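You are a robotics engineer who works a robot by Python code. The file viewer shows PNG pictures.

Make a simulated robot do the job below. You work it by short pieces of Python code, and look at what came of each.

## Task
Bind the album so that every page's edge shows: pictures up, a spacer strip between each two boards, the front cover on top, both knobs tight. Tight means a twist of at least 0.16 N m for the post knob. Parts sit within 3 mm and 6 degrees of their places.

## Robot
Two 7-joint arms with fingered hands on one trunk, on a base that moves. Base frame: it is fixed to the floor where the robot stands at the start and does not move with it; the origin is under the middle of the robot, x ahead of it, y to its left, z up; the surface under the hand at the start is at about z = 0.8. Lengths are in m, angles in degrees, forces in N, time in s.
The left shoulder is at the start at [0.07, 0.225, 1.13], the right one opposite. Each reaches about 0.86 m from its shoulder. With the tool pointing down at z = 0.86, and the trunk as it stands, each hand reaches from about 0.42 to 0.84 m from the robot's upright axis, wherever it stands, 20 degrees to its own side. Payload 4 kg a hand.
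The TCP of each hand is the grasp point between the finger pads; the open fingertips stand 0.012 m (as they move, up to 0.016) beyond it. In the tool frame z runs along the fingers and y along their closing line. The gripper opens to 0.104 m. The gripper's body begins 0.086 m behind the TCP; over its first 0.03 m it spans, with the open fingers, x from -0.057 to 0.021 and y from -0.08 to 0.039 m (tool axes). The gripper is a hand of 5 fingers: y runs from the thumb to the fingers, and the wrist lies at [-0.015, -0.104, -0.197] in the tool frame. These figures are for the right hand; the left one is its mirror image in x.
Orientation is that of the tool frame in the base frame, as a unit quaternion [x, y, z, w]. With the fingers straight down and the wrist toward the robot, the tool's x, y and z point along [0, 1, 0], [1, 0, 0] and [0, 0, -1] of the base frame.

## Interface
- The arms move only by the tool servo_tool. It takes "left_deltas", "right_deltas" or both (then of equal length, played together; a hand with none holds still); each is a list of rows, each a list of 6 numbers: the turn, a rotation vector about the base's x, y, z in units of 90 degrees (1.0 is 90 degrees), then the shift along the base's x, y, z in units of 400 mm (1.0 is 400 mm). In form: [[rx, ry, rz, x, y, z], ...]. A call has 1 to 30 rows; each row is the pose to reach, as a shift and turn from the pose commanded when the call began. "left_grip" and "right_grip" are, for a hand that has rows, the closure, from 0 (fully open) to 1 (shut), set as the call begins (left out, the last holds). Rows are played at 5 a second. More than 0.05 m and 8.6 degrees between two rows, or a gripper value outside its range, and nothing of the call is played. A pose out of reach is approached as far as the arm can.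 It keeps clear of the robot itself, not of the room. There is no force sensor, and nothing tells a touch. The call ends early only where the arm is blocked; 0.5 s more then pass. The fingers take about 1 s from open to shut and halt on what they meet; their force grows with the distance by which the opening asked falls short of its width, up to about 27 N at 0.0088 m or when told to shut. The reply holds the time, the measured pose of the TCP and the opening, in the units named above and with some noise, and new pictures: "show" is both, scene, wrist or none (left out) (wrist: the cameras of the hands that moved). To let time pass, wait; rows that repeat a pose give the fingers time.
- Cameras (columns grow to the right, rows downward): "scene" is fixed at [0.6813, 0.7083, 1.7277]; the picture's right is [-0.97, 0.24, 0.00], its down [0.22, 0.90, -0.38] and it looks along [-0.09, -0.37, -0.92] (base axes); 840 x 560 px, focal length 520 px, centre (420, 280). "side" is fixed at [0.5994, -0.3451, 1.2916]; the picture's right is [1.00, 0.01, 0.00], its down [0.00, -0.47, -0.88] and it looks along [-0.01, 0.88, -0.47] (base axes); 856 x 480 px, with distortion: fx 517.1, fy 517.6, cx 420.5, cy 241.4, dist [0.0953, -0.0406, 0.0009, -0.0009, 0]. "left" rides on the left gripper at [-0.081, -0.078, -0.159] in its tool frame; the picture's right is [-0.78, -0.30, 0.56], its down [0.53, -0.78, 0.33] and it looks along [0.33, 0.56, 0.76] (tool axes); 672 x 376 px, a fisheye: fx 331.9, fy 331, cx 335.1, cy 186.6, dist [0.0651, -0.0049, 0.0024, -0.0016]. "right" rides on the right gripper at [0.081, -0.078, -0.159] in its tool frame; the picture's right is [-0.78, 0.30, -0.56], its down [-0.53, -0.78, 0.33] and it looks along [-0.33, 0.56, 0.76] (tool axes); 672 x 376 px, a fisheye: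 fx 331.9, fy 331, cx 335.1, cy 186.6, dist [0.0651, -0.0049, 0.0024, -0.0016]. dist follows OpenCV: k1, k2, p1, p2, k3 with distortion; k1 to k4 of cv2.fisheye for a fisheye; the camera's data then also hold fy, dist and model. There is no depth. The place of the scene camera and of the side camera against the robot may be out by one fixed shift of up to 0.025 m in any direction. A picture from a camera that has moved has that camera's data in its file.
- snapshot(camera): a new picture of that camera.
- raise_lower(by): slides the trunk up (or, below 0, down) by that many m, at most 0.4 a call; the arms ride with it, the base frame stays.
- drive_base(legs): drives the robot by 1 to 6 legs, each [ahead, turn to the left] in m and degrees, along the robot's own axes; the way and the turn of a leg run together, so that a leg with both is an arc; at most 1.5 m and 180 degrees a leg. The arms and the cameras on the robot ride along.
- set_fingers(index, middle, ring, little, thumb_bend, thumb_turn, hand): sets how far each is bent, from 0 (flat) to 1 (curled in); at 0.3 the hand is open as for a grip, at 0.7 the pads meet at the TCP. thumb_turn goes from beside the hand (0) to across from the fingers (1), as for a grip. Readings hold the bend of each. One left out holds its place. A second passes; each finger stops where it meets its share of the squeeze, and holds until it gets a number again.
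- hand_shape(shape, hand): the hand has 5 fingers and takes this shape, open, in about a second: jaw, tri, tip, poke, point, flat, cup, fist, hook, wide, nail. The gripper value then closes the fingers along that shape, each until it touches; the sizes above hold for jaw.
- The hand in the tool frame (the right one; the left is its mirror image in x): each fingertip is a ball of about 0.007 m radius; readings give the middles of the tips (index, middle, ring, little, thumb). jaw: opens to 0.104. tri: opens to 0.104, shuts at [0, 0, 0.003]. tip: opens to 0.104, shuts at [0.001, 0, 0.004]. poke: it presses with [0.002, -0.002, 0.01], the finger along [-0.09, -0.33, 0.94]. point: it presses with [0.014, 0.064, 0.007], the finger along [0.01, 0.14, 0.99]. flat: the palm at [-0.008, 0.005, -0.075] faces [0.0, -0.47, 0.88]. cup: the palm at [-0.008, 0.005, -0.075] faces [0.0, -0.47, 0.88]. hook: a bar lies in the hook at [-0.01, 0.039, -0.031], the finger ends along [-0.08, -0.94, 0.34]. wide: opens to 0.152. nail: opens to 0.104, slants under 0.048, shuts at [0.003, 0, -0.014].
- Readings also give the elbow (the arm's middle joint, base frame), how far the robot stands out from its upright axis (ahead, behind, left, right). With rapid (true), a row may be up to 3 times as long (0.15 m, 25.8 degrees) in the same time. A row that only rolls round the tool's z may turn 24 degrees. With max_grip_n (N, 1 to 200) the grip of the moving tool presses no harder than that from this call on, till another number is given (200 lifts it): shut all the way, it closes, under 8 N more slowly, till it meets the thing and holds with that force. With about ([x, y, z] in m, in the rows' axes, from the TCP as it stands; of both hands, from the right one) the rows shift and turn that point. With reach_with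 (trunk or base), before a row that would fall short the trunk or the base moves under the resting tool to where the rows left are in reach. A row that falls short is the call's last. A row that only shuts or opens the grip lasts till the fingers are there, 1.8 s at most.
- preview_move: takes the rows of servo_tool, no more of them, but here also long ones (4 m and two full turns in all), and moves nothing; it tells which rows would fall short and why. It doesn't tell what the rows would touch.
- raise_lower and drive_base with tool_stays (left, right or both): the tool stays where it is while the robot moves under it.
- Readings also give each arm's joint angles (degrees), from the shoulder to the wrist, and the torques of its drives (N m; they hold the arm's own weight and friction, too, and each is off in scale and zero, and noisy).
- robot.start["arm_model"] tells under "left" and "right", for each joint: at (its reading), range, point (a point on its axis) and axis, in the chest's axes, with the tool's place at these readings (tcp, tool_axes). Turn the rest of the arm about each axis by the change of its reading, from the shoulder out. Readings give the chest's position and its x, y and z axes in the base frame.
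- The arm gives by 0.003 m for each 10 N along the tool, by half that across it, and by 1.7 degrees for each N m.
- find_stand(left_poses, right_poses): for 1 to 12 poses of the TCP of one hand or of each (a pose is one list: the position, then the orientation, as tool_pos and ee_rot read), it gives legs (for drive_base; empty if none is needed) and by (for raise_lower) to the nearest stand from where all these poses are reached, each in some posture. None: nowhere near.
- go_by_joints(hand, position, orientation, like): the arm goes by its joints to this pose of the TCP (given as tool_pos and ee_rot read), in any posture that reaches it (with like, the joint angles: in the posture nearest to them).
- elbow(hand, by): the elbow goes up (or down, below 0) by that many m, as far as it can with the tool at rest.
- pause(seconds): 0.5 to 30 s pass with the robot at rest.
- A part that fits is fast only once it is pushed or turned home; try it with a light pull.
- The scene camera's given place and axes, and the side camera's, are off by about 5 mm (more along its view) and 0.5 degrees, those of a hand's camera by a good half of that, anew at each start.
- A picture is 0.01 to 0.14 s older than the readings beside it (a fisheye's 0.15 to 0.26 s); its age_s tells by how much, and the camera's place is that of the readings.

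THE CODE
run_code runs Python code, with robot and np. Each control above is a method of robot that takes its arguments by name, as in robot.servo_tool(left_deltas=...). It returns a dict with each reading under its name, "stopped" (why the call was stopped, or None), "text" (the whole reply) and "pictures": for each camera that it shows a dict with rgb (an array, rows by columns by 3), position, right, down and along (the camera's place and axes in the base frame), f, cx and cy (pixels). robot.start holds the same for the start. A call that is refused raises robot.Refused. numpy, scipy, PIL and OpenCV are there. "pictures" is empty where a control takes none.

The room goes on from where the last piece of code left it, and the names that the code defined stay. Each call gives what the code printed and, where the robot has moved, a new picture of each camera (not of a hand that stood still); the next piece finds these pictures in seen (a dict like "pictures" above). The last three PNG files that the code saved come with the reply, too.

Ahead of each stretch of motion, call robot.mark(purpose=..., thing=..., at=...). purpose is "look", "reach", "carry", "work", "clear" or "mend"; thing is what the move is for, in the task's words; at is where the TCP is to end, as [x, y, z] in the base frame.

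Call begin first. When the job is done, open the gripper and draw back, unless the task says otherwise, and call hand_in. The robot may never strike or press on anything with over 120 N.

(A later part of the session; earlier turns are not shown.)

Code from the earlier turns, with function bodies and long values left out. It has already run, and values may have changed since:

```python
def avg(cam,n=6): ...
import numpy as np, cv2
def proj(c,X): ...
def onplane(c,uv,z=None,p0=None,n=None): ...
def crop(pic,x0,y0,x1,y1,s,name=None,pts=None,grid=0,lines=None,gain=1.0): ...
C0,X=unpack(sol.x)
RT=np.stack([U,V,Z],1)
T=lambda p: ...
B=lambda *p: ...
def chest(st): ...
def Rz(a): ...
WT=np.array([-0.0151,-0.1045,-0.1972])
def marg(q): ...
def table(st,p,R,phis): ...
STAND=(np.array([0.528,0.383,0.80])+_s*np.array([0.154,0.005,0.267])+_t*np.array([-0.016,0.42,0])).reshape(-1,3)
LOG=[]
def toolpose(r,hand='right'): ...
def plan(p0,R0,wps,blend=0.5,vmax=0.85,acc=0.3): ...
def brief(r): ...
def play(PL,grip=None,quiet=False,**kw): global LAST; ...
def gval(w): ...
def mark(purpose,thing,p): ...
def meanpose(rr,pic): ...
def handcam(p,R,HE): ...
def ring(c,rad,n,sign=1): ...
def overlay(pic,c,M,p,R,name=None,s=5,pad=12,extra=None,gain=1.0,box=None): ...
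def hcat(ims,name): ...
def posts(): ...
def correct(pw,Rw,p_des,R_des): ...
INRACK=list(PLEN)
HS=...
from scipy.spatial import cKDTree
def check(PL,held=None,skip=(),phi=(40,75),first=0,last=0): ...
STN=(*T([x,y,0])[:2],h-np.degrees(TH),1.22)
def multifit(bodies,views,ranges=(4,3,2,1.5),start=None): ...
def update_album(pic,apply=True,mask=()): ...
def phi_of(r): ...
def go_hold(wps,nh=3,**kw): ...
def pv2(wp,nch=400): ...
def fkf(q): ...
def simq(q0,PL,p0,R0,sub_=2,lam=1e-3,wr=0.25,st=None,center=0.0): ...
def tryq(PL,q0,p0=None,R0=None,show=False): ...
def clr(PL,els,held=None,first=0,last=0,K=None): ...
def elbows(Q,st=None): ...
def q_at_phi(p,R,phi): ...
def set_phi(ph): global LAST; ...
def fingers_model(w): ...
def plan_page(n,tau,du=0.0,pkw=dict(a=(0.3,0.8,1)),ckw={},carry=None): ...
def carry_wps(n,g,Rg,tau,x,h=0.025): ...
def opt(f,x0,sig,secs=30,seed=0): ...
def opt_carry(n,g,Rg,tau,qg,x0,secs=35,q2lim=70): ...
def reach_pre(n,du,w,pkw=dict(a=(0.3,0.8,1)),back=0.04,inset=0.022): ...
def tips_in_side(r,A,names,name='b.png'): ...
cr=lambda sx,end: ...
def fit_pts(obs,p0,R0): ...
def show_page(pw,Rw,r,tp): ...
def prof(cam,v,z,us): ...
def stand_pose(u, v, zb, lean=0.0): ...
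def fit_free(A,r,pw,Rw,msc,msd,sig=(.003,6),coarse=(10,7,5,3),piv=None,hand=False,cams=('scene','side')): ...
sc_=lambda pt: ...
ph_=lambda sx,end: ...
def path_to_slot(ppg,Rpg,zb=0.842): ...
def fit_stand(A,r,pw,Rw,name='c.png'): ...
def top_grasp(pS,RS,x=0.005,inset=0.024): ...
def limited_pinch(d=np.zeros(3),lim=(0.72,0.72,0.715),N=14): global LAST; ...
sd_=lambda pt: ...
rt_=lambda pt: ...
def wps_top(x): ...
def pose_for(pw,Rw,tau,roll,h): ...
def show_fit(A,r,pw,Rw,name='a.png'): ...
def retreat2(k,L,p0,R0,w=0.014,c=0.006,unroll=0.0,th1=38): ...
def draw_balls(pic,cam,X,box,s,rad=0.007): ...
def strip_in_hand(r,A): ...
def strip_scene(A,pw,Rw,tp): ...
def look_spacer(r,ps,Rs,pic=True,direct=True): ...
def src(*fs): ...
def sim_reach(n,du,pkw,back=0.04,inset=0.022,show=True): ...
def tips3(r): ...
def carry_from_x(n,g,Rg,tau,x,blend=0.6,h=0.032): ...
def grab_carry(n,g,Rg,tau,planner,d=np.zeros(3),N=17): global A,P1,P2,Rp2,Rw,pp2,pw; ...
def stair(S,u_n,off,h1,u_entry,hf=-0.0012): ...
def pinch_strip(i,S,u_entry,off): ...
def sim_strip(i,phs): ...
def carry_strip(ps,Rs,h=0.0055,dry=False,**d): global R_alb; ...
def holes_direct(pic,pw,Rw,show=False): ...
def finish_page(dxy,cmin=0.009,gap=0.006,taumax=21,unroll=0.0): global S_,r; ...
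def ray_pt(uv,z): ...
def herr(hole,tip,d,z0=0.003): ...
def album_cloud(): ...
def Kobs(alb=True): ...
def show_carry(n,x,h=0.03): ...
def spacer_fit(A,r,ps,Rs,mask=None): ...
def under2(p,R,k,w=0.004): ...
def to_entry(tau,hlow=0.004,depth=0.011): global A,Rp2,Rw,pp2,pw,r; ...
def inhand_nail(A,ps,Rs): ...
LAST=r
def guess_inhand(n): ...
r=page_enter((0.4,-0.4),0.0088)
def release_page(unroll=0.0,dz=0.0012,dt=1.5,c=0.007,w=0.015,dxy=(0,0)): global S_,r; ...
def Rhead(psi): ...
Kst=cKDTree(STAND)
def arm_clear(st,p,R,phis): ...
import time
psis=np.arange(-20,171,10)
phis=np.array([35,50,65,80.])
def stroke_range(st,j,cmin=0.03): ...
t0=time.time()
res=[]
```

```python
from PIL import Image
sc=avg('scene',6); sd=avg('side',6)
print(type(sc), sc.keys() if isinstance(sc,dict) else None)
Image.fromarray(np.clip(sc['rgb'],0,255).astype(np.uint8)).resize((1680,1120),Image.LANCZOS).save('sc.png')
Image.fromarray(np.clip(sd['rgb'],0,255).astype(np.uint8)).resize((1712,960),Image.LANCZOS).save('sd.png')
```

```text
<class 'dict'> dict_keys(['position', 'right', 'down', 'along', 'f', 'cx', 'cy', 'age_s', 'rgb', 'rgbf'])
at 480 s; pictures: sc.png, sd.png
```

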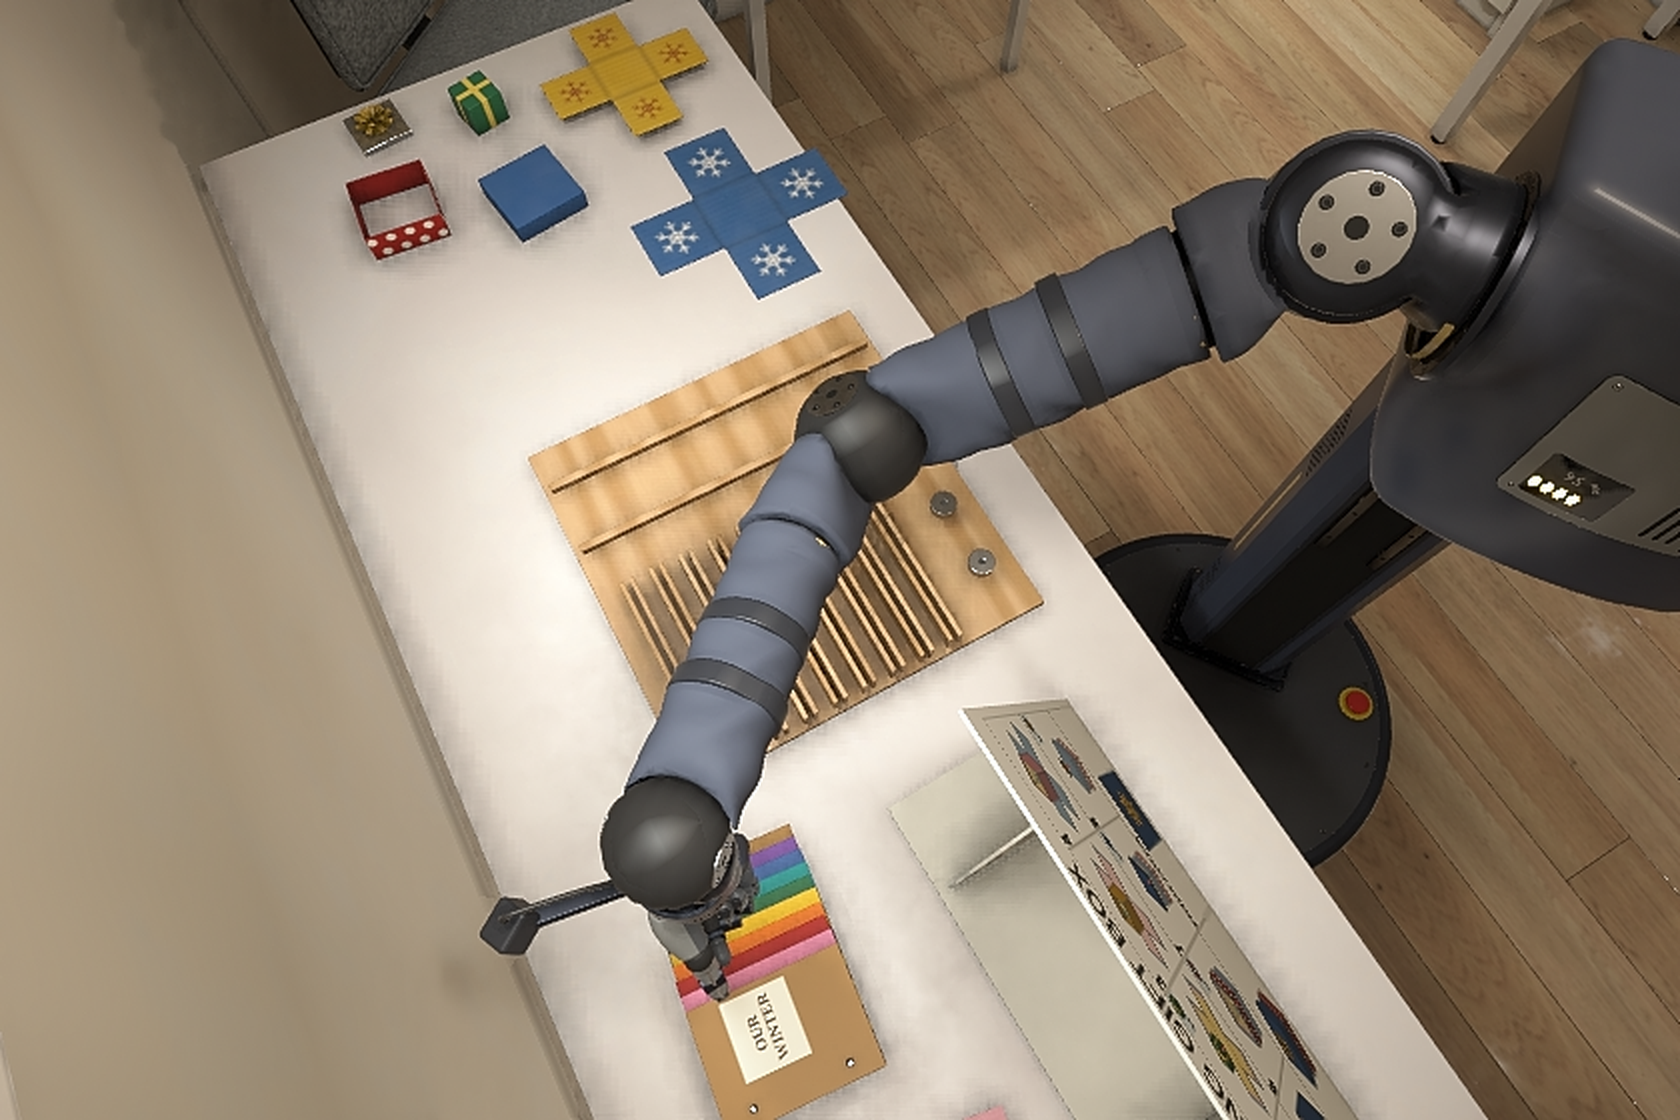

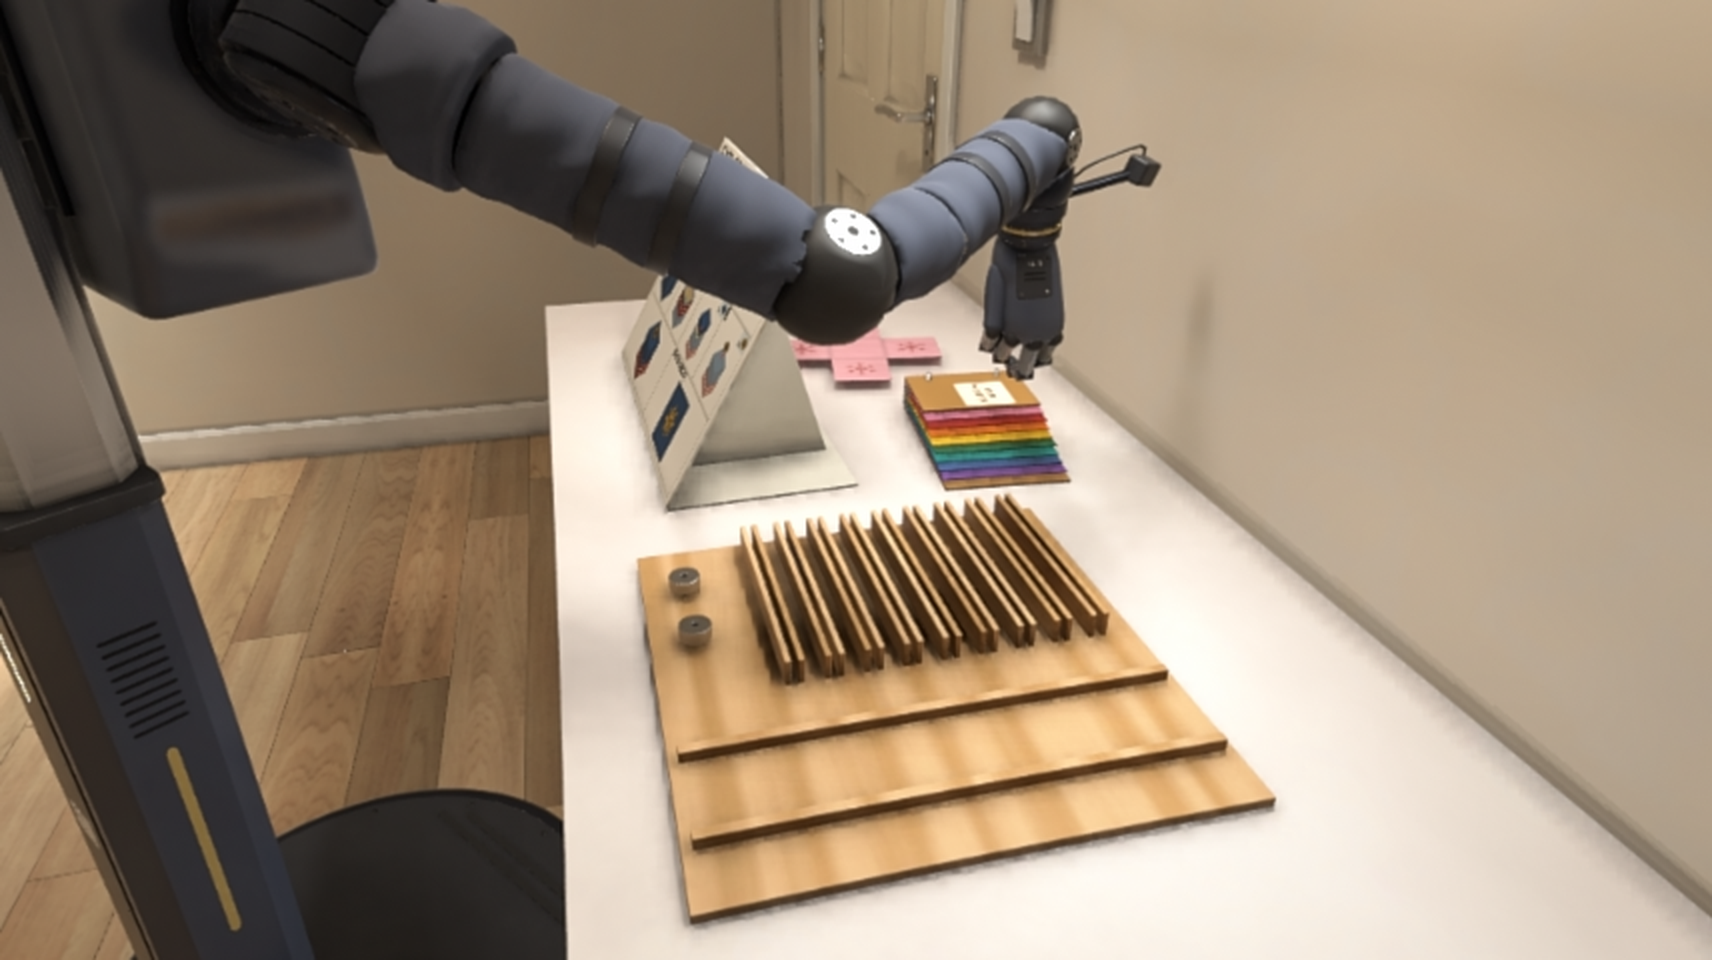

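```python
for f in [T,B,Rhead,chest,table,marg,toolpose,brief,check,pv2]:
    try: src(f)
    except Exception as e: print(f,e)
```

```text
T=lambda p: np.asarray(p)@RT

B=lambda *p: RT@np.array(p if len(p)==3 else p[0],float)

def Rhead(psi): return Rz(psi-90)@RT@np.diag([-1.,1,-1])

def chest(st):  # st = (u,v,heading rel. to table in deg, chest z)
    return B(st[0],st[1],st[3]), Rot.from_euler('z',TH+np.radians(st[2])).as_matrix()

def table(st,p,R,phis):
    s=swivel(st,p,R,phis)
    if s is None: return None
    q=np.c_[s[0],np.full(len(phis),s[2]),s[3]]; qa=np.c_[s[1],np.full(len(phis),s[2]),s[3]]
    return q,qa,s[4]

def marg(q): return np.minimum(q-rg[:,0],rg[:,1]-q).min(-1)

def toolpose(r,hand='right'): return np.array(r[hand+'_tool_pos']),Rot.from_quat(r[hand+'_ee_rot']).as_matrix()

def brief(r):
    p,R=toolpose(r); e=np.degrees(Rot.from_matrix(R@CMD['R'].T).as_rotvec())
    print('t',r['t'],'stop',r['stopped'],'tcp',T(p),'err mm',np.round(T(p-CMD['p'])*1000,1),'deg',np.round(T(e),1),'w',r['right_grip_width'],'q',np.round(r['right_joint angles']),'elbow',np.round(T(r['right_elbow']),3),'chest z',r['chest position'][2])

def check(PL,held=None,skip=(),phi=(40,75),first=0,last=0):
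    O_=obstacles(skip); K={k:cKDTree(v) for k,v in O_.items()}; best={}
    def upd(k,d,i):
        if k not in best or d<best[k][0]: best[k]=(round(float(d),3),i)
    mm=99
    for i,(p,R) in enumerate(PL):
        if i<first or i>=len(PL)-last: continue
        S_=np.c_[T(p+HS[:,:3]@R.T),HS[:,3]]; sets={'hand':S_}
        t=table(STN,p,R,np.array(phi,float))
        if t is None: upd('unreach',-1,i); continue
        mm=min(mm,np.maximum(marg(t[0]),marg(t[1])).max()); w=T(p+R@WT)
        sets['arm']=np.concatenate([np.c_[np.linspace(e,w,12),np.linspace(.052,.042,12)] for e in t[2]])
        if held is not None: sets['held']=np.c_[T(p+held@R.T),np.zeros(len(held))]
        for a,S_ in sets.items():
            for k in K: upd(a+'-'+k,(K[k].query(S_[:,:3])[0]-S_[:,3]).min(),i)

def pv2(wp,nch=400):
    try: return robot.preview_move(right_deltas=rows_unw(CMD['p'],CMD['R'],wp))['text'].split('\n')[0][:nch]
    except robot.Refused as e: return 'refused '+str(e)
at 480 s; pictures: none, as the robot has not moved
```

```python
for f in [multifit,overlay,crop,hcat,draw_balls,herr,update_album]:
    try: src(f)
    except Exception as e: print(f,e)
import types
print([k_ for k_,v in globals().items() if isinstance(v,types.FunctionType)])
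```

```text
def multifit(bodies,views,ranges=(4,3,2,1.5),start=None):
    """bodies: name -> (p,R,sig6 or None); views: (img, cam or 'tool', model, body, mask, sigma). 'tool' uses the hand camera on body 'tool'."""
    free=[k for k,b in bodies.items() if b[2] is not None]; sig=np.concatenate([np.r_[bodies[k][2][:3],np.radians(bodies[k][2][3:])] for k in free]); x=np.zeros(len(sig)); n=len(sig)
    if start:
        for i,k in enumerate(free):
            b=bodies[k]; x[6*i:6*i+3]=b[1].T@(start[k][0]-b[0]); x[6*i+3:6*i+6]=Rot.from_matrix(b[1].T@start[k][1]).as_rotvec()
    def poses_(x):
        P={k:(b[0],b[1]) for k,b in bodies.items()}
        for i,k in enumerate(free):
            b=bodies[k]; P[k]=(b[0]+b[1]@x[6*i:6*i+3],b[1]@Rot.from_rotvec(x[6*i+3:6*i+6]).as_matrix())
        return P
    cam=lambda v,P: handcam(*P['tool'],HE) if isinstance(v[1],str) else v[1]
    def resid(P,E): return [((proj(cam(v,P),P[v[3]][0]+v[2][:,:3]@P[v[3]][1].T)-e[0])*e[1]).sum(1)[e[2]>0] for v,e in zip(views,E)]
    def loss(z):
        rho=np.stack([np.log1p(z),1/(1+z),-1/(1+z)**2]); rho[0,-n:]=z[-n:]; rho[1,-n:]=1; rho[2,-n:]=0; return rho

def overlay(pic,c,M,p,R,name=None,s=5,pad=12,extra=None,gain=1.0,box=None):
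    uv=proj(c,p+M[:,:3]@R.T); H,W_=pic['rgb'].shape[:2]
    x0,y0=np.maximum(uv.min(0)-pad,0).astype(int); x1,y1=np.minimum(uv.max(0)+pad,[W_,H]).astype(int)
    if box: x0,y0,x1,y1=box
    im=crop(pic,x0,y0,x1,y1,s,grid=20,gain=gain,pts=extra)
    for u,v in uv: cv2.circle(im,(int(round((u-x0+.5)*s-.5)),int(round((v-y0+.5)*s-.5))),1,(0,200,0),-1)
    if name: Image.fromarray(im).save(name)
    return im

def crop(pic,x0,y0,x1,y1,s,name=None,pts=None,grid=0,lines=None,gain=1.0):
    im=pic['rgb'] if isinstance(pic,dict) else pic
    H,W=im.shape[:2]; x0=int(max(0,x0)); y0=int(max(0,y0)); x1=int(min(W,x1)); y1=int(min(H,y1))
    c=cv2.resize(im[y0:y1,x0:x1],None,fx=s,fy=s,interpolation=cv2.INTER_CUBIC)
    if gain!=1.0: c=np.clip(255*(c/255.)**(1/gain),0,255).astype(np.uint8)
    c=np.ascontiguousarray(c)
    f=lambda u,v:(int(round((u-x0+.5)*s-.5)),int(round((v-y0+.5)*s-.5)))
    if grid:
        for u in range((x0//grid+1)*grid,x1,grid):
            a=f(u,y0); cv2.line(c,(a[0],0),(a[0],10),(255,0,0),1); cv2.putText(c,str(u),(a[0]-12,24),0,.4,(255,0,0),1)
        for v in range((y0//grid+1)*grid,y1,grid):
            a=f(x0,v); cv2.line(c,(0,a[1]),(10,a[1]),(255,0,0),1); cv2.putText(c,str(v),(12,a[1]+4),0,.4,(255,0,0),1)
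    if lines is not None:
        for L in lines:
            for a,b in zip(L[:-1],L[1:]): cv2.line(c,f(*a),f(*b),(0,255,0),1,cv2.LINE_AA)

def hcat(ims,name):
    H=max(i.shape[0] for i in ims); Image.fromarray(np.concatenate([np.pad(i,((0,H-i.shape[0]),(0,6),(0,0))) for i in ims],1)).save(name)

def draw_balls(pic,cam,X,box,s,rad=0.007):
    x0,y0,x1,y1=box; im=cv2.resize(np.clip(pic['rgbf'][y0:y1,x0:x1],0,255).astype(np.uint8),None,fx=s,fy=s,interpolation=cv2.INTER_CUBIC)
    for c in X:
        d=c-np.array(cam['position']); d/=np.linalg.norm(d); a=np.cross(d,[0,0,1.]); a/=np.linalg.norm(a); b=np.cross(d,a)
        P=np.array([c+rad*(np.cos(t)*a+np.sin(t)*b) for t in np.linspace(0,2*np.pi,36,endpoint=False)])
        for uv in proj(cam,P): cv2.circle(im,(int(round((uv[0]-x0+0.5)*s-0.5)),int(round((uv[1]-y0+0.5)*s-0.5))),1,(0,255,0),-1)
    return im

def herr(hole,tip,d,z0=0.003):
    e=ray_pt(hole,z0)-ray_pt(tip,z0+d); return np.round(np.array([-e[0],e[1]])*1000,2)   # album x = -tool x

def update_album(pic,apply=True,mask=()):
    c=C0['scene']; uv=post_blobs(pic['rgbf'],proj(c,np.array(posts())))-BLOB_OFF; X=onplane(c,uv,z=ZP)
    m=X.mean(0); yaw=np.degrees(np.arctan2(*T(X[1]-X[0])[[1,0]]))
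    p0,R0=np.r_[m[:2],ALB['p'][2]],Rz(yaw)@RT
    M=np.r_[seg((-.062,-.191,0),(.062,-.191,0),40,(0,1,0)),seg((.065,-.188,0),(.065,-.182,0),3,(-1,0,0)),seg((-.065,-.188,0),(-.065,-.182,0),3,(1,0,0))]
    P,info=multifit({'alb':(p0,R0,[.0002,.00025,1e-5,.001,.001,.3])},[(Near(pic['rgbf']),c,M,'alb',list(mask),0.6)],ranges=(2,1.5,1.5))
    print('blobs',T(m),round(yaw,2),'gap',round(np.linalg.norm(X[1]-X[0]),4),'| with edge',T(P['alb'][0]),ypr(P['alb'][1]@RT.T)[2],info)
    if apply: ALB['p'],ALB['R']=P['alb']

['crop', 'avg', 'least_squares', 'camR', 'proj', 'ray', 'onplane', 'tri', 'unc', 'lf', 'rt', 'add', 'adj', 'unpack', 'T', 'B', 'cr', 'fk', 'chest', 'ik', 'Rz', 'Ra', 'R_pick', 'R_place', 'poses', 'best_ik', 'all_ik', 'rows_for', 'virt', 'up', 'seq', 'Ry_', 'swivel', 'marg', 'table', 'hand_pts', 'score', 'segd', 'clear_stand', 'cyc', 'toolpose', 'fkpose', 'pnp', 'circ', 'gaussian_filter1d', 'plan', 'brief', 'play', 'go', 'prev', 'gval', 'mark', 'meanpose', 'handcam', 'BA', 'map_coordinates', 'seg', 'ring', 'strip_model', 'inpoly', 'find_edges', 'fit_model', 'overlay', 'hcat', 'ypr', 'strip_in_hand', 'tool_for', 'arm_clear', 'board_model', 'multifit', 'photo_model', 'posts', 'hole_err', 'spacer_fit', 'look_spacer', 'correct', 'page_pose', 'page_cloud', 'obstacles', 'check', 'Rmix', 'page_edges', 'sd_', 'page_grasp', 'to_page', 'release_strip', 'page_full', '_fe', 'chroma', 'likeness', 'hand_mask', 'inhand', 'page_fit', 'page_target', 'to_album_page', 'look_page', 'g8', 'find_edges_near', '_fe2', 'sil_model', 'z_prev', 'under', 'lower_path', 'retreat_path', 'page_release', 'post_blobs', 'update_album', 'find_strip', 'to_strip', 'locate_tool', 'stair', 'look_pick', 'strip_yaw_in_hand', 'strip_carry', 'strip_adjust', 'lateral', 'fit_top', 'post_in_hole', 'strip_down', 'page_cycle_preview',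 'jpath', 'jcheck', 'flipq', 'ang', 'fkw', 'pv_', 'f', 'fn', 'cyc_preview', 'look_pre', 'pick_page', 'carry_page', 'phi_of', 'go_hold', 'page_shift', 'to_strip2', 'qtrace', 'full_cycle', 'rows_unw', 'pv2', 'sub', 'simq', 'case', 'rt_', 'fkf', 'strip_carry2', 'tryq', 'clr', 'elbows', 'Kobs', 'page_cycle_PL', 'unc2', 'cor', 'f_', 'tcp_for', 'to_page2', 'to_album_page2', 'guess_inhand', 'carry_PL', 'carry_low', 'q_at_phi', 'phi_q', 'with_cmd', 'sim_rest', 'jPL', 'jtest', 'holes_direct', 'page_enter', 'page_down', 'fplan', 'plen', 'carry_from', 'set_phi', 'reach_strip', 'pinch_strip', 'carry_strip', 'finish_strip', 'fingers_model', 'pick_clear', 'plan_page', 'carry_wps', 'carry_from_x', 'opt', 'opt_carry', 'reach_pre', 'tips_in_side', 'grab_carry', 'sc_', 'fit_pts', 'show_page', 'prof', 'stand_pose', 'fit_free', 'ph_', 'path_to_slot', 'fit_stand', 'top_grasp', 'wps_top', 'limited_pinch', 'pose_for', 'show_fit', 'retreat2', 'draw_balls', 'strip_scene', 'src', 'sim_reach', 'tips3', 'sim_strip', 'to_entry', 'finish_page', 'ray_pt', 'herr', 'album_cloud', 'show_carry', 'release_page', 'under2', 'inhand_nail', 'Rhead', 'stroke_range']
at 480 s; pictures: none, as the robot has not moved
```

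```python
rs=[robot.snapshot(camera='right') for _ in range(12)]
print([k_ for k_ in rs[0].keys()])
try:
    tq=np.array([r['right_joint torques'] for r in rs]); print(np.round(tq.mean(0),3),np.round(tq.std(0),3))
except Exception as e: print('no torques in snapshot',e)
print(LAST['text'][:1800])
print('HS',np.round(HS,3).tolist())
x,Rx,pts,axs=fkf(np.array(LAST['right_joint angles']))
print('axis7 in tool',np.round(Rx.T@axs[6],3),'point',np.round(Rx.T@(pts[6]-x),3))
print('upper',np.linalg.norm(pts[3]-pts[1]),'fore',np.linalg.norm(pts[5]-pts[3]))
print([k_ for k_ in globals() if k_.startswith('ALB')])
```

```text
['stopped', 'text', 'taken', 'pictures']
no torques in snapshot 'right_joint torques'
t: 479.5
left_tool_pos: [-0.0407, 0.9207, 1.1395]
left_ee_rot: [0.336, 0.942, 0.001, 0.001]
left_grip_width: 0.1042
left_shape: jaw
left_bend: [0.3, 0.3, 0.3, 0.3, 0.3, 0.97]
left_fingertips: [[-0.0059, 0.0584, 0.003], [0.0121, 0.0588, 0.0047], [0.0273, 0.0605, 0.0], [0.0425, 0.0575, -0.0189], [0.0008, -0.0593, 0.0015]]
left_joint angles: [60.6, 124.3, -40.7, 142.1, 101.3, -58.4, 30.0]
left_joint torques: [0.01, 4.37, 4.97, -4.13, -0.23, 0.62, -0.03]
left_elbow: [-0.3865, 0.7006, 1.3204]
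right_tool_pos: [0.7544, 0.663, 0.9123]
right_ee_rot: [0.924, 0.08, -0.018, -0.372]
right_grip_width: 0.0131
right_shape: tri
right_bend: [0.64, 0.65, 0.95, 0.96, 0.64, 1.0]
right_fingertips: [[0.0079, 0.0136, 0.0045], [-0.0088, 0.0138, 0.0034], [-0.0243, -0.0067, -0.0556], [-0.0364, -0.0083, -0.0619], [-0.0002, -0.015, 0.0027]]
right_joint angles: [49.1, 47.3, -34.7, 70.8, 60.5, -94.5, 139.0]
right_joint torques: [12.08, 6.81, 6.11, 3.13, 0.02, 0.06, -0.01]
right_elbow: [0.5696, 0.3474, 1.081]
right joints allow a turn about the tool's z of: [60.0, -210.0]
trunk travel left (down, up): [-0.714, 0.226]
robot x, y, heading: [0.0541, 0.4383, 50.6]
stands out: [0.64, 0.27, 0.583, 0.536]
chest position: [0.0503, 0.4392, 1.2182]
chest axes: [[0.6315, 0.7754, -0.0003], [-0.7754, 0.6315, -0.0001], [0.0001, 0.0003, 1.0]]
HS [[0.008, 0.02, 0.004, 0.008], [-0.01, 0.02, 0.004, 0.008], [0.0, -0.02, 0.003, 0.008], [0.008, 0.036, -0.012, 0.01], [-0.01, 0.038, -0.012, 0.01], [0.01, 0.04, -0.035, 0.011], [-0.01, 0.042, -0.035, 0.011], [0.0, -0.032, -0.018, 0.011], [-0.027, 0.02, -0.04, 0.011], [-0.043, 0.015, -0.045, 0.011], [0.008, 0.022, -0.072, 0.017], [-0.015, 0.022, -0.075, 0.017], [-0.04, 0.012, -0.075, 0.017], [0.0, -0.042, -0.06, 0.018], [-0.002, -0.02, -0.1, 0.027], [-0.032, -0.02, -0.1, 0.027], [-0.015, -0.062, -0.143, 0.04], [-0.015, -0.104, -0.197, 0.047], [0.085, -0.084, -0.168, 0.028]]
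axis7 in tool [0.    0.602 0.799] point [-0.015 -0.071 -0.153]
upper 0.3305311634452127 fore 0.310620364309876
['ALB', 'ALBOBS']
at 480 s; pictures: none, as the robot has not moved
```

```python
for p_,R_,r_ in LOG[-45:]:
    print(r_['t'],np.round(r_['right_joint angles']).astype(int).tolist(),r_['right_joint torques'])
lt=np.array([r_['left_joint torques'] for _,_,r_ in LOG[-30:]]); print('left noise',np.round(lt.std(0),3),np.round(lt.mean(0),2))
```

```text
371.4 [-17, 32, 44, 66, 132, -69, -16] [1.34, 13.68, 5.01, 5.6, 1.08, -0.15, -0.13]
372.7 [-17, 32, 44, 66, 132, -69, -16] [1.51, 13.46, 4.82, 5.32, 1.11, -0.21, -0.11]
374.2 [-20, 34, 47, 74, 132, -66, -9] [1.11, 14.74, 5.77, 5.88, 1.15, 0.02, -0.04]
378.9 [41, 55, -37, 70, 88, -68, 129] [10.12, 10.58, 7.82, 3.22, 0.54, 0.37, -0.07]
380.2 [38, 54, -37, 70, 86, -64, 127] [10.45, 10.65, 7.66, 3.21, 0.48, 0.31, -0.03]
382.1 [38, 54, -37, 68, 86, -63, 126] [10.49, 10.51, 7.47, 3.34, 0.47, 0.32, -0.02]
384.7 [53, 56, -48, 73, 71, -87, 139] [11.27, 6.95, 7.51, 2.0, 0.09, 0.09, -0.08]
390.9 [-43, 45, 50, 90, 58, -51, 2] [-0.13, 13.1, 7.87, 3.23, 0.07, 0.54, 0.0]
392.5 [-43, 44, 50, 90, 58, -50, 1] [-0.26, 12.1, 8.0, 3.43, 0.07, 0.66, -0.08]
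393.8 [-43, 44, 50, 90, 58, -50, 1] [-0.67, 12.28, 8.08, 3.64, 0.09, 0.6, -0.04]
399.7 [50, 31, -28, 50, 73, -72, -59] [13.82, 5.15, 4.67, 5.25, 0.68, 0.31, -0.04]
401.1 [43, 42, -26, 65, 73, -70, -44] [12.52, 7.43, 6.09, 4.29, 0.53, 0.36, -0.05]
403.8 [42, 41, -26, 63, 73, -68, -46] [12.0, 8.26, 6.12, 4.79, 0.58, 0.4, -0.04]
405.3 [41, 39, -26, 59, 73, -66, -50] [11.93, 8.13, 5.78, 5.14, 0.58, 0.39, 0.0]
406.6 [41, 38, -26, 58, 73, -65, -51] [10.2, 7.68, 4.63, 4.05, 0.37, 0.25, -0.04]
407.8 [41, 38, -26, 58, 73, -65, -50] [9.97, 6.89, 3.94, 3.42, 0.29, 0.25, -0.12]
408.9 [42, 40, -26, 61, 73, -67, -48] [12.13, 7.19, 6.03, 4.59, 0.68, 0.41, -0.07]
411.0 [50, 31, -29, 49, 72, -69, -55] [13.42, 5.45, 4.8, 5.5, 0.66, 0.35, -0.04]
413.2 [50, 30, -29, 48, 72, -68, -56] [13.92, 4.53, 4.59, 4.98, 0.66, 0.38, -0.08]
415.7 [52, 33, -29, 55, 71, -73, -50] [13.59, 4.77, 5.27, 4.71, 0.69, 0.33, -0.08]
421.4 [-28, 22, 54, 77, 132, -74, -15] [-1.42, 10.34, 4.99, 5.63, 1.11, -0.15, -0.11]
422.4 [-28, 20, 52, 82, 130, -71, -14] [-1.17, 9.88, 4.95, 5.79, 1.11, -0.09, -0.07]
424.3 [-28, 20, 52, 82, 130, -71, -14] [-1.07, 9.95, 4.76, 5.75, 1.12, -0.15, -0.09]
425.9 [-31, 22, 54, 89, 131, -67, -7] [-0.62, 10.46, 5.05, 5.21, 1.17, -0.04, -0.13]
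430.6 [39, 54, -33, 70, 86, -69, 129] [10.16, 10.53, 7.61, 3.48, 0.52, 0.34, -0.06]
431.9 [36, 54, -34, 72, 83, -64, 128] [10.52, 11.14, 7.55, 3.26, 0.49, 0.3, -0.03]
433.8 [36, 53, -34, 70, 83, -64, 127] [10.21, 10.99, 7.4, 3.45, 0.42, 0.35, -0.03]
435.9 [52, 53, -45, 73, 68, -88, 140] [11.17, 7.21, 7.03, 2.33, 0.03, 0.08, -0.05]
442.9 [-36, 52, 43, 79, 59, -47, 3] [0.51, 14.41, 8.14, 3.23, 0.08, 0.6, -0.04]
444.2 [-36, 52, 41, 78, 59, -46, 2] [1.11, 15.54, 8.2, 3.19, 0.17, 0.61, -0.06]
446.1 [-36, 52, 41, 78, 59, -46, 2] [0.24, 14.52, 6.9, 2.57, 0.09, 0.38, -0.07]
447.4 [-38, 53, 44, 81, 60, -48, 4] [0.44, 14.21, 8.55, 3.47, -0.03, 0.59, 0.0]
452.5 [49, 31, -29, 54, 67, -69, -52] [13.95, 4.45, 4.89, 4.87, 0.54, 0.45, -0.06]
453.3 [49, 31, -29, 53, 67, -68, -52] [13.47, 5.34, 4.9, 5.48, 0.57, 0.4, -0.04]
454.0 [48, 31, -29, 54, 67, -68, -51] [13.72, 5.36, 5.08, 5.08, 0.61, 0.35, -0.07]
455.9 [48, 31, -29, 52, 67, -67, -52] [12.55, 4.5, 4.06, 4.48, 0.39, 0.3, -0.06]
458.6 [50, 33, -28, 59, 66, -73, -46] [13.87, 5.01, 5.39, 4.83, 0.6, 0.35, -0.09]
464.6 [-40, 7, 59, 90, 136, -81, -21] [-4.13, 6.88, 4.95, 5.32, 1.14, -0.17, -0.08]
465.8 [-40, 4, 56, 96, 133, -76, -21] [-3.44, 4.84, 4.3, 5.35, 1.1, -0.14, -0.11]
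467.1 [-40, 4, 56, 96, 133, -76, -21] [-3.92, 4.93, 4.58, 5.68, 1.19, -0.12, -0.09]
468.6 [-43, 4, 58, 104, 134, -73, -15] [-4.18, 4.7, 4.91, 5.58, 1.22, -0.09, -0.08]
473.3 [36, 48, -23, 71, 75, -74, 129] [10.35, 10.49, 6.92, 4.45, 0.46, 0.42, -0.04]
474.6 [34, 47, -23, 69, 75, -72, 128] [10.92, 9.98, 6.62, 4.57, 0.5, 0.29, -0.03]
476.5 [34, 47, -23, 68, 75, -71, 126] [11.05, 10.32, 6.4, 4.22, 0.48, 0.26, -0.03]
479.5 [49, 47, -35, 71, 60, -94, 139] [12.08, 6.81, 6.11, 3.13, 0.02, 0.06, -0.01]
left noise [0.099 0.15  0.075 0.105 0.01  0.015 0.01 ] [ 0.05  4.44  4.98 -4.23 -0.22  0.61 -0.02]
at 480 s; pictures: none, as the robot has not moved
```

```python
sc=avg('scene',12); sd=avg('side',12)
KN=[B(0.5295,0.162,0.807),B(0.5295,0.232,0.807)]
def knob_sil(p,cam,h=0.0145,rad=0.013,n=48,R=None):
    # outline of a cylinder standing at p (bottom centre), as a model in base axes
    d=cam['position']-p; a=np.arctan2(d[1],d[0]); M=[]
    top=ring((0,0,h),rad,n); bot=ring((0,0,0),rad,n); t=np.linspace(0,2*np.pi,n,endpoint=False); near=np.cos(t-a)>0.15
    return top,bot[near],np.cos(t-a)
ims=[]
for p in KN:
    for nm,pic,s in (('scene',sc,16),('side',sd,16)):
        c=C0[nm]; top,bot,_=knob_sil(p,c); ims.append(overlay(pic,c,np.r_[top,bot,ring((0,0,.0145),.0028,12)],p,np.eye(3),s=s,pad=5))
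hcat(ims,'a.png')
```

```text
at 480 s; pictures: a.png
```

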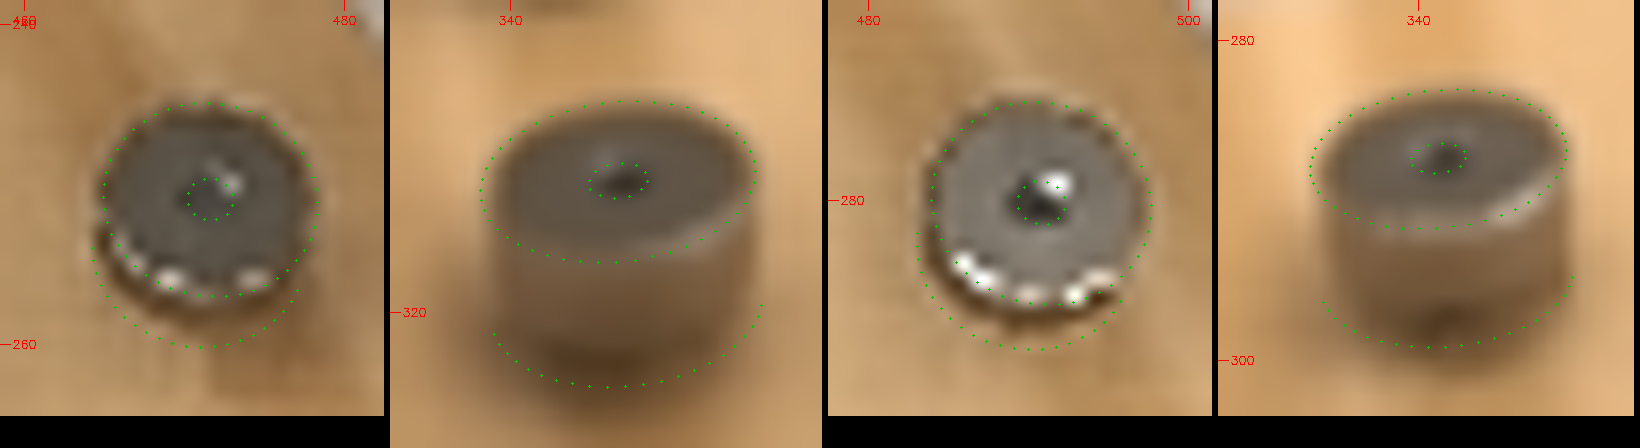

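```python
print(STN,psis,phis)
ph2=np.array([10.,25,40,55,70])
for st in [tuple(STN),(0.169,0.408,55,1.18),(0.17,0.34,55,1.18)]:
    print('stand',np.round(st,3))
    for j in (0,1):
        p=KN[j]+[0,0,0.008]
        for psi in (-60,-30,0,30,60,90,120):
            t=table(st,p,Rhead(psi),ph2)
            if t is None: print(j,psi,'none'); continue
            print(j,psi,' | '.join('%s m%d'%(np.round(q).astype(int).tolist(),marg(q)) for q in t[0][[1,3]]))
```

```text
(np.float64(0.16878782382861912), np.float64(0.40791024812720633), np.float64(35.1863325810558), 1.22) [-20 -10   0  10  20  30  40  50  60  70  80  90 100 110 120 130 140 150 160 170] [35. 50. 65. 80.]
stand [ 0.169  0.408 35.186  1.22 ]
0 -60 [-43, -7, 24, 144, -24, -91, 71] m0 | [-52, 19, 14, 144, -14, -101, 98] m0
0 -30 [-37, -28, 47, 145, 1, -65, 16] m-5 | [-55, -6, 30, 145, -6, -66, 49] m-1
0 0 [-24, -30, 71, 142, 34, -75, -34] m-7 | [-50, -16, 48, 142, 32, -58, -8] m2
0 30 [-21, -20, 77, 135, 51, -93, -59] m2 | [-47, -10, 57, 135, 58, -69, -43] m8
0 60 [-22, -9, 75, 128, 60, -108, -77] m6 | [-46, 2, 59, 128, 73, -83, -66] m16
0 90 [-21, 1, 69, 121, 62, -122, -94] m-6 | [-43, 13, 55, 121, 79, -97, -85] m18
0 120 [-19, 8, 60, 117, 59, -134, -113] m-18 | [-40, 22, 49, 117, 79, -109, -102] m5
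1 -60 [-38, 17, -2, 143, -25, -113, 98] m0 | [-33, 44, -16, 143, -4, -120, 129] m-5
1 -30 [-51, 1, 10, 147, -24, -78, 61] m-2 | [-53, 28, 0, 147, -21, -89, 89] m-2
1 0 [-42, -28, 39, 146, 16, -62, -11] m-4 | [-57, -4, 24, 146, 4, -56, 23] m-2
1 30 [-30, -25, 58, 142, 42, -81, -50] m-2 | [-51, -7, 40, 142, 43, -62, -28] m1
1 60 [-26, -14, 61, 136, 54, -99, -69] m8 | [-48, 3, 45, 136, 63, -75, -54] m8
1 90 [-24, -2, 56, 129, 60, -114, -85] m1 | [-44, 15, 43, 129, 74, -88, -74] m15
1 120 [-21, 7, 48, 124, 61, -127, -101] m-11 | [-39, 26, 37, 124, 78, -101, -91] m13
stand [ 0.169  0.408 55.     1.18 ]
0 -60 none
0 -30 [-3, -35, 113, 147, 28, -79, -16] m-11 | [-38, -38, 81, 147, 25, -66, 12] m-15
0 0 [-6, -26, 120, 140, 50, -94, -44] m-3 | [-37, -34, 92, 140, 56, -71, -27] m-11
0 30 [-14, -18, 117, 132, 62, -108, -64] m5 | [-41, -25, 93, 132, 74, -82, -53] m-1
0 60 [-19, -10, 111, 124, 68, -122, -81] m-6 | [-45, -14, 90, 124, 83, -95, -74] m8
0 90 [-22, -3, 103, 119, 68, -135, -99] m-19 | [-47, -4, 85, 119, 86, -109, -92] m6
0 120 [-22, 3, 95, 117, 62, -146, -121] m-31 | [-47, 4, 79, 117, 84, -121, -111] m-5
1 -60 none
1 -30 none
1 0 [0, -38, 114, 149, 43, -87, -44] m-15 | [-36, -42, 80, 149, 43, -66, -21] m-18
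1 30 [-9, -28, 111, 143, 57, -104, -61] m-4 | [-40, -31, 84, 143, 65, -78, -47] m-8
1 60 [-16, -18, 104, 136, 65, -117, -76] m-2 | [-44, -19, 81, 136, 77, -90, -67] m4
1 90 [-20, -9, 95, 130, 68, -130, -91] m-14 | [-47, -7, 76, 130, 83, -103, -83] m12
1 120 [-21, -2, 85, 127, 66, -141, -108] m-26 | [-47, 4, 70, 127, 84, -114, -99] m0
stand [ 0.17  0.34 55.    1.18]
0 -60 none
0 -30 none
0 0 [1, -38, 115, 149, 43, -87, -44] m-14 | [-36, -42, 81, 149, 43, -67, -22] m-18
0 30 [-9, -27, 112, 142, 57, -104, -62] m-4 | [-40, -31, 84, 142, 65, -78, -48] m-8
0 60 [-16, -18, 104, 135, 65, -118, -76] m-2 | [-44, -19, 82, 135, 78, -91, -67] m3
0 90 [-20, -9, 95, 130, 68, -130, -91] m-14 | [-47, -7, 77, 130, 83, -103, -84] m12
0 120 [-21, -2, 85, 127, 66, -141, -109] m-26 | [-47, 3, 70, 127, 84, -115, -100] m0
1 -60 none
1 -30 none
1 0 none
1 30 none
1 60 [-17, -26, 91, 144, 59, -110, -71] m-3 | [-46, -21, 67, 144, 68, -83, -58] m0
1 90 [-21, -14, 82, 138, 65, -122, -83] m-7 | [-48, -6, 64, 138, 77, -95, -73] m5
1 120 [-23, -5, 72, 134, 67, -133, -96] m-18 | [-47, 7, 58, 134, 82, -106, -87] m8
at 480 s; pictures: none, as the robot has not moved
```

```python
ph3=np.array([40.,55,70,85,100])
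def tab(st):
    print('stand',np.round(st,3))
    for j in (0,1):
        p=np.r_[posts()[j][:2],0.855]
        for psi in range(-30,181,15):
            a=arm_clear(st,p,Rhead(psi),ph3)
            if a is None: continue
            q=a[0]
            if a[1].max()<0.0: continue
            print(j,'%4d'%psi,'q4 %3d'%q[0,3],'hand %.3f'%a[2],' | '.join('c%4d q2 %3d m%3d'%(c*1000,q_[1],marg(q_)) for c,q_ in zip(a[1],q)))
tab(STN); tab((STN[0],STN[1],STN[2],1.14)); tab((STN[0],STN[1],55,1.18))
```

```text
-39 q2  30 m 18 | c -15 q2  32 m 23 | c   5 q2  31 m 30
0  -15 q4  80 hand 0.023 c -45 q2  22 m 20 | c -34 q2  29 m 22 | c -34 q2  34 m 25 | c -17 q2  37 m 30 | c   3 q2  36 m 37
0    0 q4  85 hand 0.022 c -40 q2  25 m 28 | c -29 q2  33 m 30 | c -26 q2  38 m 34 | c -15 q2  41 m 39 | c   2 q2  41 m 44
0   15 q4  87 hand 0.029 c -28 q2  27 m 36 | c -21 q2  36 m 39 | c -17 q2  42 m 44 | c  -8 q2  45 m 50 | c   5 q2  45 m 44
0   30 q4  87 hand 0.041 c -15 q2  29 m 42 | c  -7 q2  38 m 47 | c  -4 q2  44 m 53 | c   2 q2  48 m 56 | c  12 q2  48 m 45
0   45 q4  84 hand 0.040 c   1 q2  30 m 46 | c   7 q2  39 m 53 | c  12 q2  46 m 59 | c  19 q2  50 m 59 | c  26 q2  50 m 47
0   60 q4  79 hand 0.042 c  15 q2  31 m 47 | c  23 q2  39 m 55 | c  30 q2  46 m 63 | c  36 q2  50 m 64 | c  42 q2  50 m 48
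0   75 q4  73 hand 0.052 c  27 q2  31 m 45 | c  35 q2  39 m 53 | c  43 q2  45 m 62 | c  51 q2  49 m 70 | c  51 q2  49 m 49
0   90 q4  64 hand 0.067 c  30 q2  30 m 40 | c  40 q2  37 m 47 | c  50 q2  42 m 56 | c  59 q2  46 m 59 | c  66 q2  46 m 44
0  105 q4  53 hand 0.088 c  23 q2  29 m 33 | c  35 q2  34 m 40 | c  46 q2  38 m 47 | c  56 q2  41 m 50 | c  65 q2  41 m 35
0  120 q4  40 hand 0.105 c   6 q2  25 m 26 | c  18 q2  29 m 31 | c  30 q2  32 m 36 | c  41 q2  34 m 38 | c  50 q2  34 m 31
0  135 q4  17 hand 0.086 c  -8 q2  19 m 15 | c  -2 q2  20 m 15 | c   3 q2  21 m 15 | c  10 q2  22 m 15 | c  15 q2  22 m 15
1  -30 q4  52 hand 0.087 c -42 q2  17 m 26 | c -35 q2  22 m 27 | c -23 q2  25 m 30 | c  -2 q2  27 m 34 | c  19 q2  27 m 39
1  -15 q4  61 hand 0.085 c -35 q2  21 m 32 | c -22 q2  27 m 34 | c -12 q2  31 m 37 | c   4 q2  33 m 41 | c  23 q2  32 m 46
1    0 q4  65 hand 0.084 c -18 q2  24 m 39 | c  -9 q2  30 m 41 | c   0 q2  35 m 45 | c  14 q2  37 m 50 | c  29 q2  37 m 46
1   15 q4  67 hand 0.083 c  -3 q2  26 m 46 | c   5 q2  33 m 49 | c  14 q2  38 m 53 | c  25 q2  41 m 59 | c  37 q2  41 m 47
1   30 q4  66 hand 0.085 c  11 q2  28 m 51 | c  20 q2  35 m 55 | c  29 q2  40 m 61 | c  40 q2  43 m 64 | c  50 q2  43 m 48
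1   45 q4  62 hand 0.084 c  23 q2  29 m 52 | c  34 q2  36 m 59 | c  43 q2  41 m 60 | c  53 q2  44 m 60 | c  62 q2  44 m 49
1   60 q4  55 hand 0.080 c  29 q2  30 m 52 | c  41 q2  35 m 53 | c  52 q2  40 m 53 | c  63 q2  42 m 53 | c  71 q2  43 m 50
1   75 q4  44 hand 0.079 c  27 q2  29 m 42 | c  40 q2  33 m 42 | c  51 q2  37 m 42 | c  61 q2  39 m 42 | c  69 q2  39 m 41
1   90 q4  25 hand 0.075 c  11 q2  25 m 23 | c  21 q2  27 m 23 | c  31 q2  29 m 23 | c  38 q2  30 m 23 | c  45 q2  31 m 23
stand [ 0.169  0.408 35.186  1.14 ]
0   15 q4  93 hand 0.029 c  -7 q2  29 m 25 | c  -3 q2  38 m 29 | c  -3 q2  45 m 35 | c  -5 q2  48 m 43 | c   0 q2  48 m 43
0   30 q4  92 hand 0.041 c   2 q2  31 m 31 | c   7 q2  40 m 37 | c   6 q2  47 m 44 | c   6 q2  51 m 51 | c   9 q2  51 m 43
0   45 q4  90 hand 0.040 c  17 q2  33 m 36 | c  21 q2  42 m 43 | c  22 q2  49 m 51 | c  23 q2  53 m 53 | c  25 q2  53 m 43
0   60 q4  85 hand 0.042 c  32 q2  34 m 37 | c  37 q2  43 m 46 | c  39 q2  50 m 55 | c  40 q2  54 m 58 | c  42 q2  54 m 44
0   75 q4  79 hand 0.052 c  44 q2  34 m 36 | c  50 q2  42 m 45 | c  51 q2  49 m 54 | c  51 q2  52 m 64 | c  51 q2  52 m 45
0   90 q4  71 hand 0.067 c  49 q2  33 m 32 | c  57 q2  41 m 41 | c  61 q2  46 m 50 | c  65 q2  49 m 58 | c  66 q2  49 m 44
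0  105 q4  61 hand 0.088 c  44 q2  32 m 26 | c  54 q2  38 m 34 | c  59 q2  42 m 42 | c  64 q2  45 m 49 | c  67 q2  45 m 35
0  120 q4  49 hand 0.105 c  29 q2  29 m 19 | c  39 q2  33 m 25 | c  44 q2  37 m 32 | c  49 q2  39 m 38 | c  54 q2  39 m 30
0  135 q4  35 hand 0.086 c   0 q2  24 m 12 | c   8 q2  27 m 17 | c  14 q2  30 m 21 | c  19 q2  31 m 26 | c  24 q2  31 m 29
1  -30 q4  60 hand 0.087 c -22 q2  19 m 16 | c -14 q2  25 m 18 | c -11 q2  29 m 21 | c  -9 q2  31 m 26 | c   4 q2  30 m 32
1  -15 q4  67 hand 0.085 c  -6 q2  23 m 22 | c   0 q2  29 m 24 | c   2 q2  34 m 28 | c   4 q2  36 m 33 | c  13 q2  36 m 40
1    0 q4  72 hand 0.084 c   5 q2  26 m 29 | c  13 q2  33 m 32 | c  15 q2  38 m 36 | c  17 q2  41 m 42 | c  24 q2  40 m 45
1   15 q4  74 hand 0.083 c  17 q2  29 m 35 | c  26 q2  36 m 39 | c  27 q2  41 m 45 | c  30 q2  44 m 51 | c  35 q2  44 m 45
1   30 q4  73 hand 0.085 c  31 q2  31 m 40 | c  38 q2  38 m 46 | c  41 q2  44 m 52 | c  45 q2  47 m 60 | c  49 q2  47 m 45
1   45 q4  69 hand 0.084 c  43 q2  32 m 43 | c  51 q2  39 m 50 | c  55 q2  45 m 57 | c  59 q2  48 m 65 | c  62 q2  48 m 46
1   60 q4  62 hand 0.080 c  51 q2  33 m 43 | c  60 q2  39 m 50 | c  65 q2  44 m 58 | c  69 q2  47 m 60 | c  72 q2  47 m 46
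1   75 q4  53 hand 0.079 c  49 q2  32 m 40 | c  59 q2  37 m 47 | c  66 q2  41 m 51 | c  70 q2  43 m 51 | c  74 q2  43 m 44
1   90 q4  39 hand 0.075 c  33 q2  29 m 35 | c  42 q2  33 m 37 | c  49 q2  36 m 37 | c  54 q2  37 m 37 | c  58 q2  37 m 33
stand [ 0.169  0.408 55.     1.18 ]
0  -30 q4  97 hand 0.030 c -21 q2  37 m  2 | c -13 q2  48 m  4 | c -12 q2  57 m  8 | c  -6 q2  64 m 15 | c  17 q2  66 m 23
0  -15 q4 102 hand 0.023 c -21 q2  38 m 10 | c -14 q2  49 m 12 | c -12 q2  60 m 17 | c  -8 q2  68 m 23 | c  11 q2  70 m 31
0    0 q4 105 hand 0.022 c -19 q2  39 m 19 | c -12 q2  50 m 22 | c -10 q2  62 m 27 | c  -8 q2  71 m 33 | c   8 q2  75 m 38
0   15 q4 106 hand 0.029 c -14 q2  39 m 27 | c  -8 q2  51 m 31 | c  -5 q2  63 m 37 | c  -2 q2  73 m 37 | c   9 q2  79 m 37
0   30 q4 105 hand 0.041 c  -4 q2  40 m 33 | c   3 q2  51 m 38 | c   3 q2  63 m 38 | c   6 q2  74 m 38 | c  15 q2  82 m 38
0   45 q4 103 hand 0.040 c   9 q2  41 m 37 | c  16 q2  52 m 40 | c  18 q2  63 m 40 | c  23 q2  75 m 40 | c  30 q2  84 m 40
0   60 q4  98 hand 0.042 c  24 q2  42 m 38 | c  32 q2  53 m 45 | c  35 q2  64 m 45 | c  40 q2  75 m 45 | c  42 q2  84 m 45
0   75 q4  92 hand 0.052 c  36 q2  44 m 35 | c  45 q2  54 m 45 | c  50 q2  64 m 51 | c  51 q2  75 m 51 | c  51 q2  83 m 51
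0   90 q4  85 hand 0.067 c  43 q2  45 m 31 | c  54 q2  55 m 41 | c  61 q2  65 m 51 | c  66 q2  74 m 58 | c  66 q2  81 m 50
0  105 q4  77 hand 0.088 c  42 q2  47 m 24 | c  55 q2  56 m 34 | c  63 q2  65 m 43 | c  72 q2  73 m 53 | c  81 q2  78 m 40
0  120 q4  69 hand 0.105 c  33 q2  47 m 17 | c  48 q2  55 m 26 | c  57 q2  63 m 34 | c  68 q2  70 m 43 | c  78 q2  73 m 35
0  135 q4  60 hand 0.086 c  13 q2  47 m  9 | c  32 q2  54 m 17 | c  44 q2  61 m 25 | c  56 q2  66 m 32 | c  68 q2  68 m 33
0  150 q4  52 hand 0.072 c  -7 q2  45 m  2 | c   8 q2  51 m  9 | c  20 q2  57 m 16 | c  32 q2  61 m 22 | c  46 q2  62 m 28
0  165 q4  45 hand 0.066 c -30 q2  43 m -3 | c -18 q2  48 m  2 | c  -5 q2  53 m  8 | c  11 q2  55 m 14 | c  26 q2  56 m 19
0  180 q4  39 hand 0.066 c -41 q2  40 m -8 | c -39 q2  45 m -3 | c -24 q2  48 m  1 | c  -5 q2  51 m  7 | c  13 q2  51 m 12
1  -30 q4  80 hand 0.087 c  -8 q2  40 m 13 | c   2 q2  49 m 15 | c   5 q2  57 m 18 | c  16 q2  62 m 24 | c  37 q2  64 m 31
1  -15 q4  86 hand 0.085 c  -1 q2  41 m 20 | c   9 q2  50 m 23 | c  12 q2  59 m 27 | c  21 q2  66 m 33 | c  38 q2  69 m 40
1    0 q4  89 hand 0.084 c   6 q2  42 m 28 | c  16 q2  52 m 31 | c  21 q2  62 m 36 | c  28 q2  70 m 42 | c  42 q2  73 m 50
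1   15 q4  89 hand 0.083 c  15 q2  43 m 35 | c  26 q2  53 m 39 | c  29 q2  63 m 45 | c  37 q2  72 m 52 | c  49 q2  76 m 54
1   30 q4  88 hand 0.085 c  27 q2  44 m 40 | c  37 q2  54 m 46 | c  43 q2  64 m 53 | c  50 q2  73 m 55 | c  59 q2  79 m 55
1   45 q4  84 hand 0.084 c  38 q2  45 m 42 | c  49 q2  55 m 50 | c  56 q2  65 m 58 | c  64 q2  74 m 59 | c  72 q2  80 m 59
1   60 q4  78 hand 0.080 c  47 q2  47 m 42 | c  59 q2  56 m 50 | c  68 q2  65 m 59 | c  76 q2  73 m 65 | c  79 q2  79 m 65
1   75 q4  70 hand 0.079 c  48 q2  48 m 38 | c  63 q2  57 m 46 | c  73 q2  65 m 55 | c  78 q2  72 m 64 | c  78 q2  77 m 50
1   90 q4  60 hand 0.075 c  35 q2  49 m 32 | c  56 q2  57 m 40 | c  69 q2  64 m 48 | c  75 q2  70 m 53 | c  75 q2  73 m 38
1  105 q4  49 hand 0.049 c  15 q2  50 m 25 | c  32 q2  56 m 32 | c  44 q2  61 m 38 | c  48 q2  65 m 44 | c  48 q2  67 m 32
1  120 q4  33 hand 0.025 c -14 q2  48 m 18 | c  -1 q2  52 m 23 | c  11 q2  56 m 27 | c  21 q2  58 m 31 | c  25 q2  59 m 30
at 480 s; pictures: none, as the robot has not moved
```

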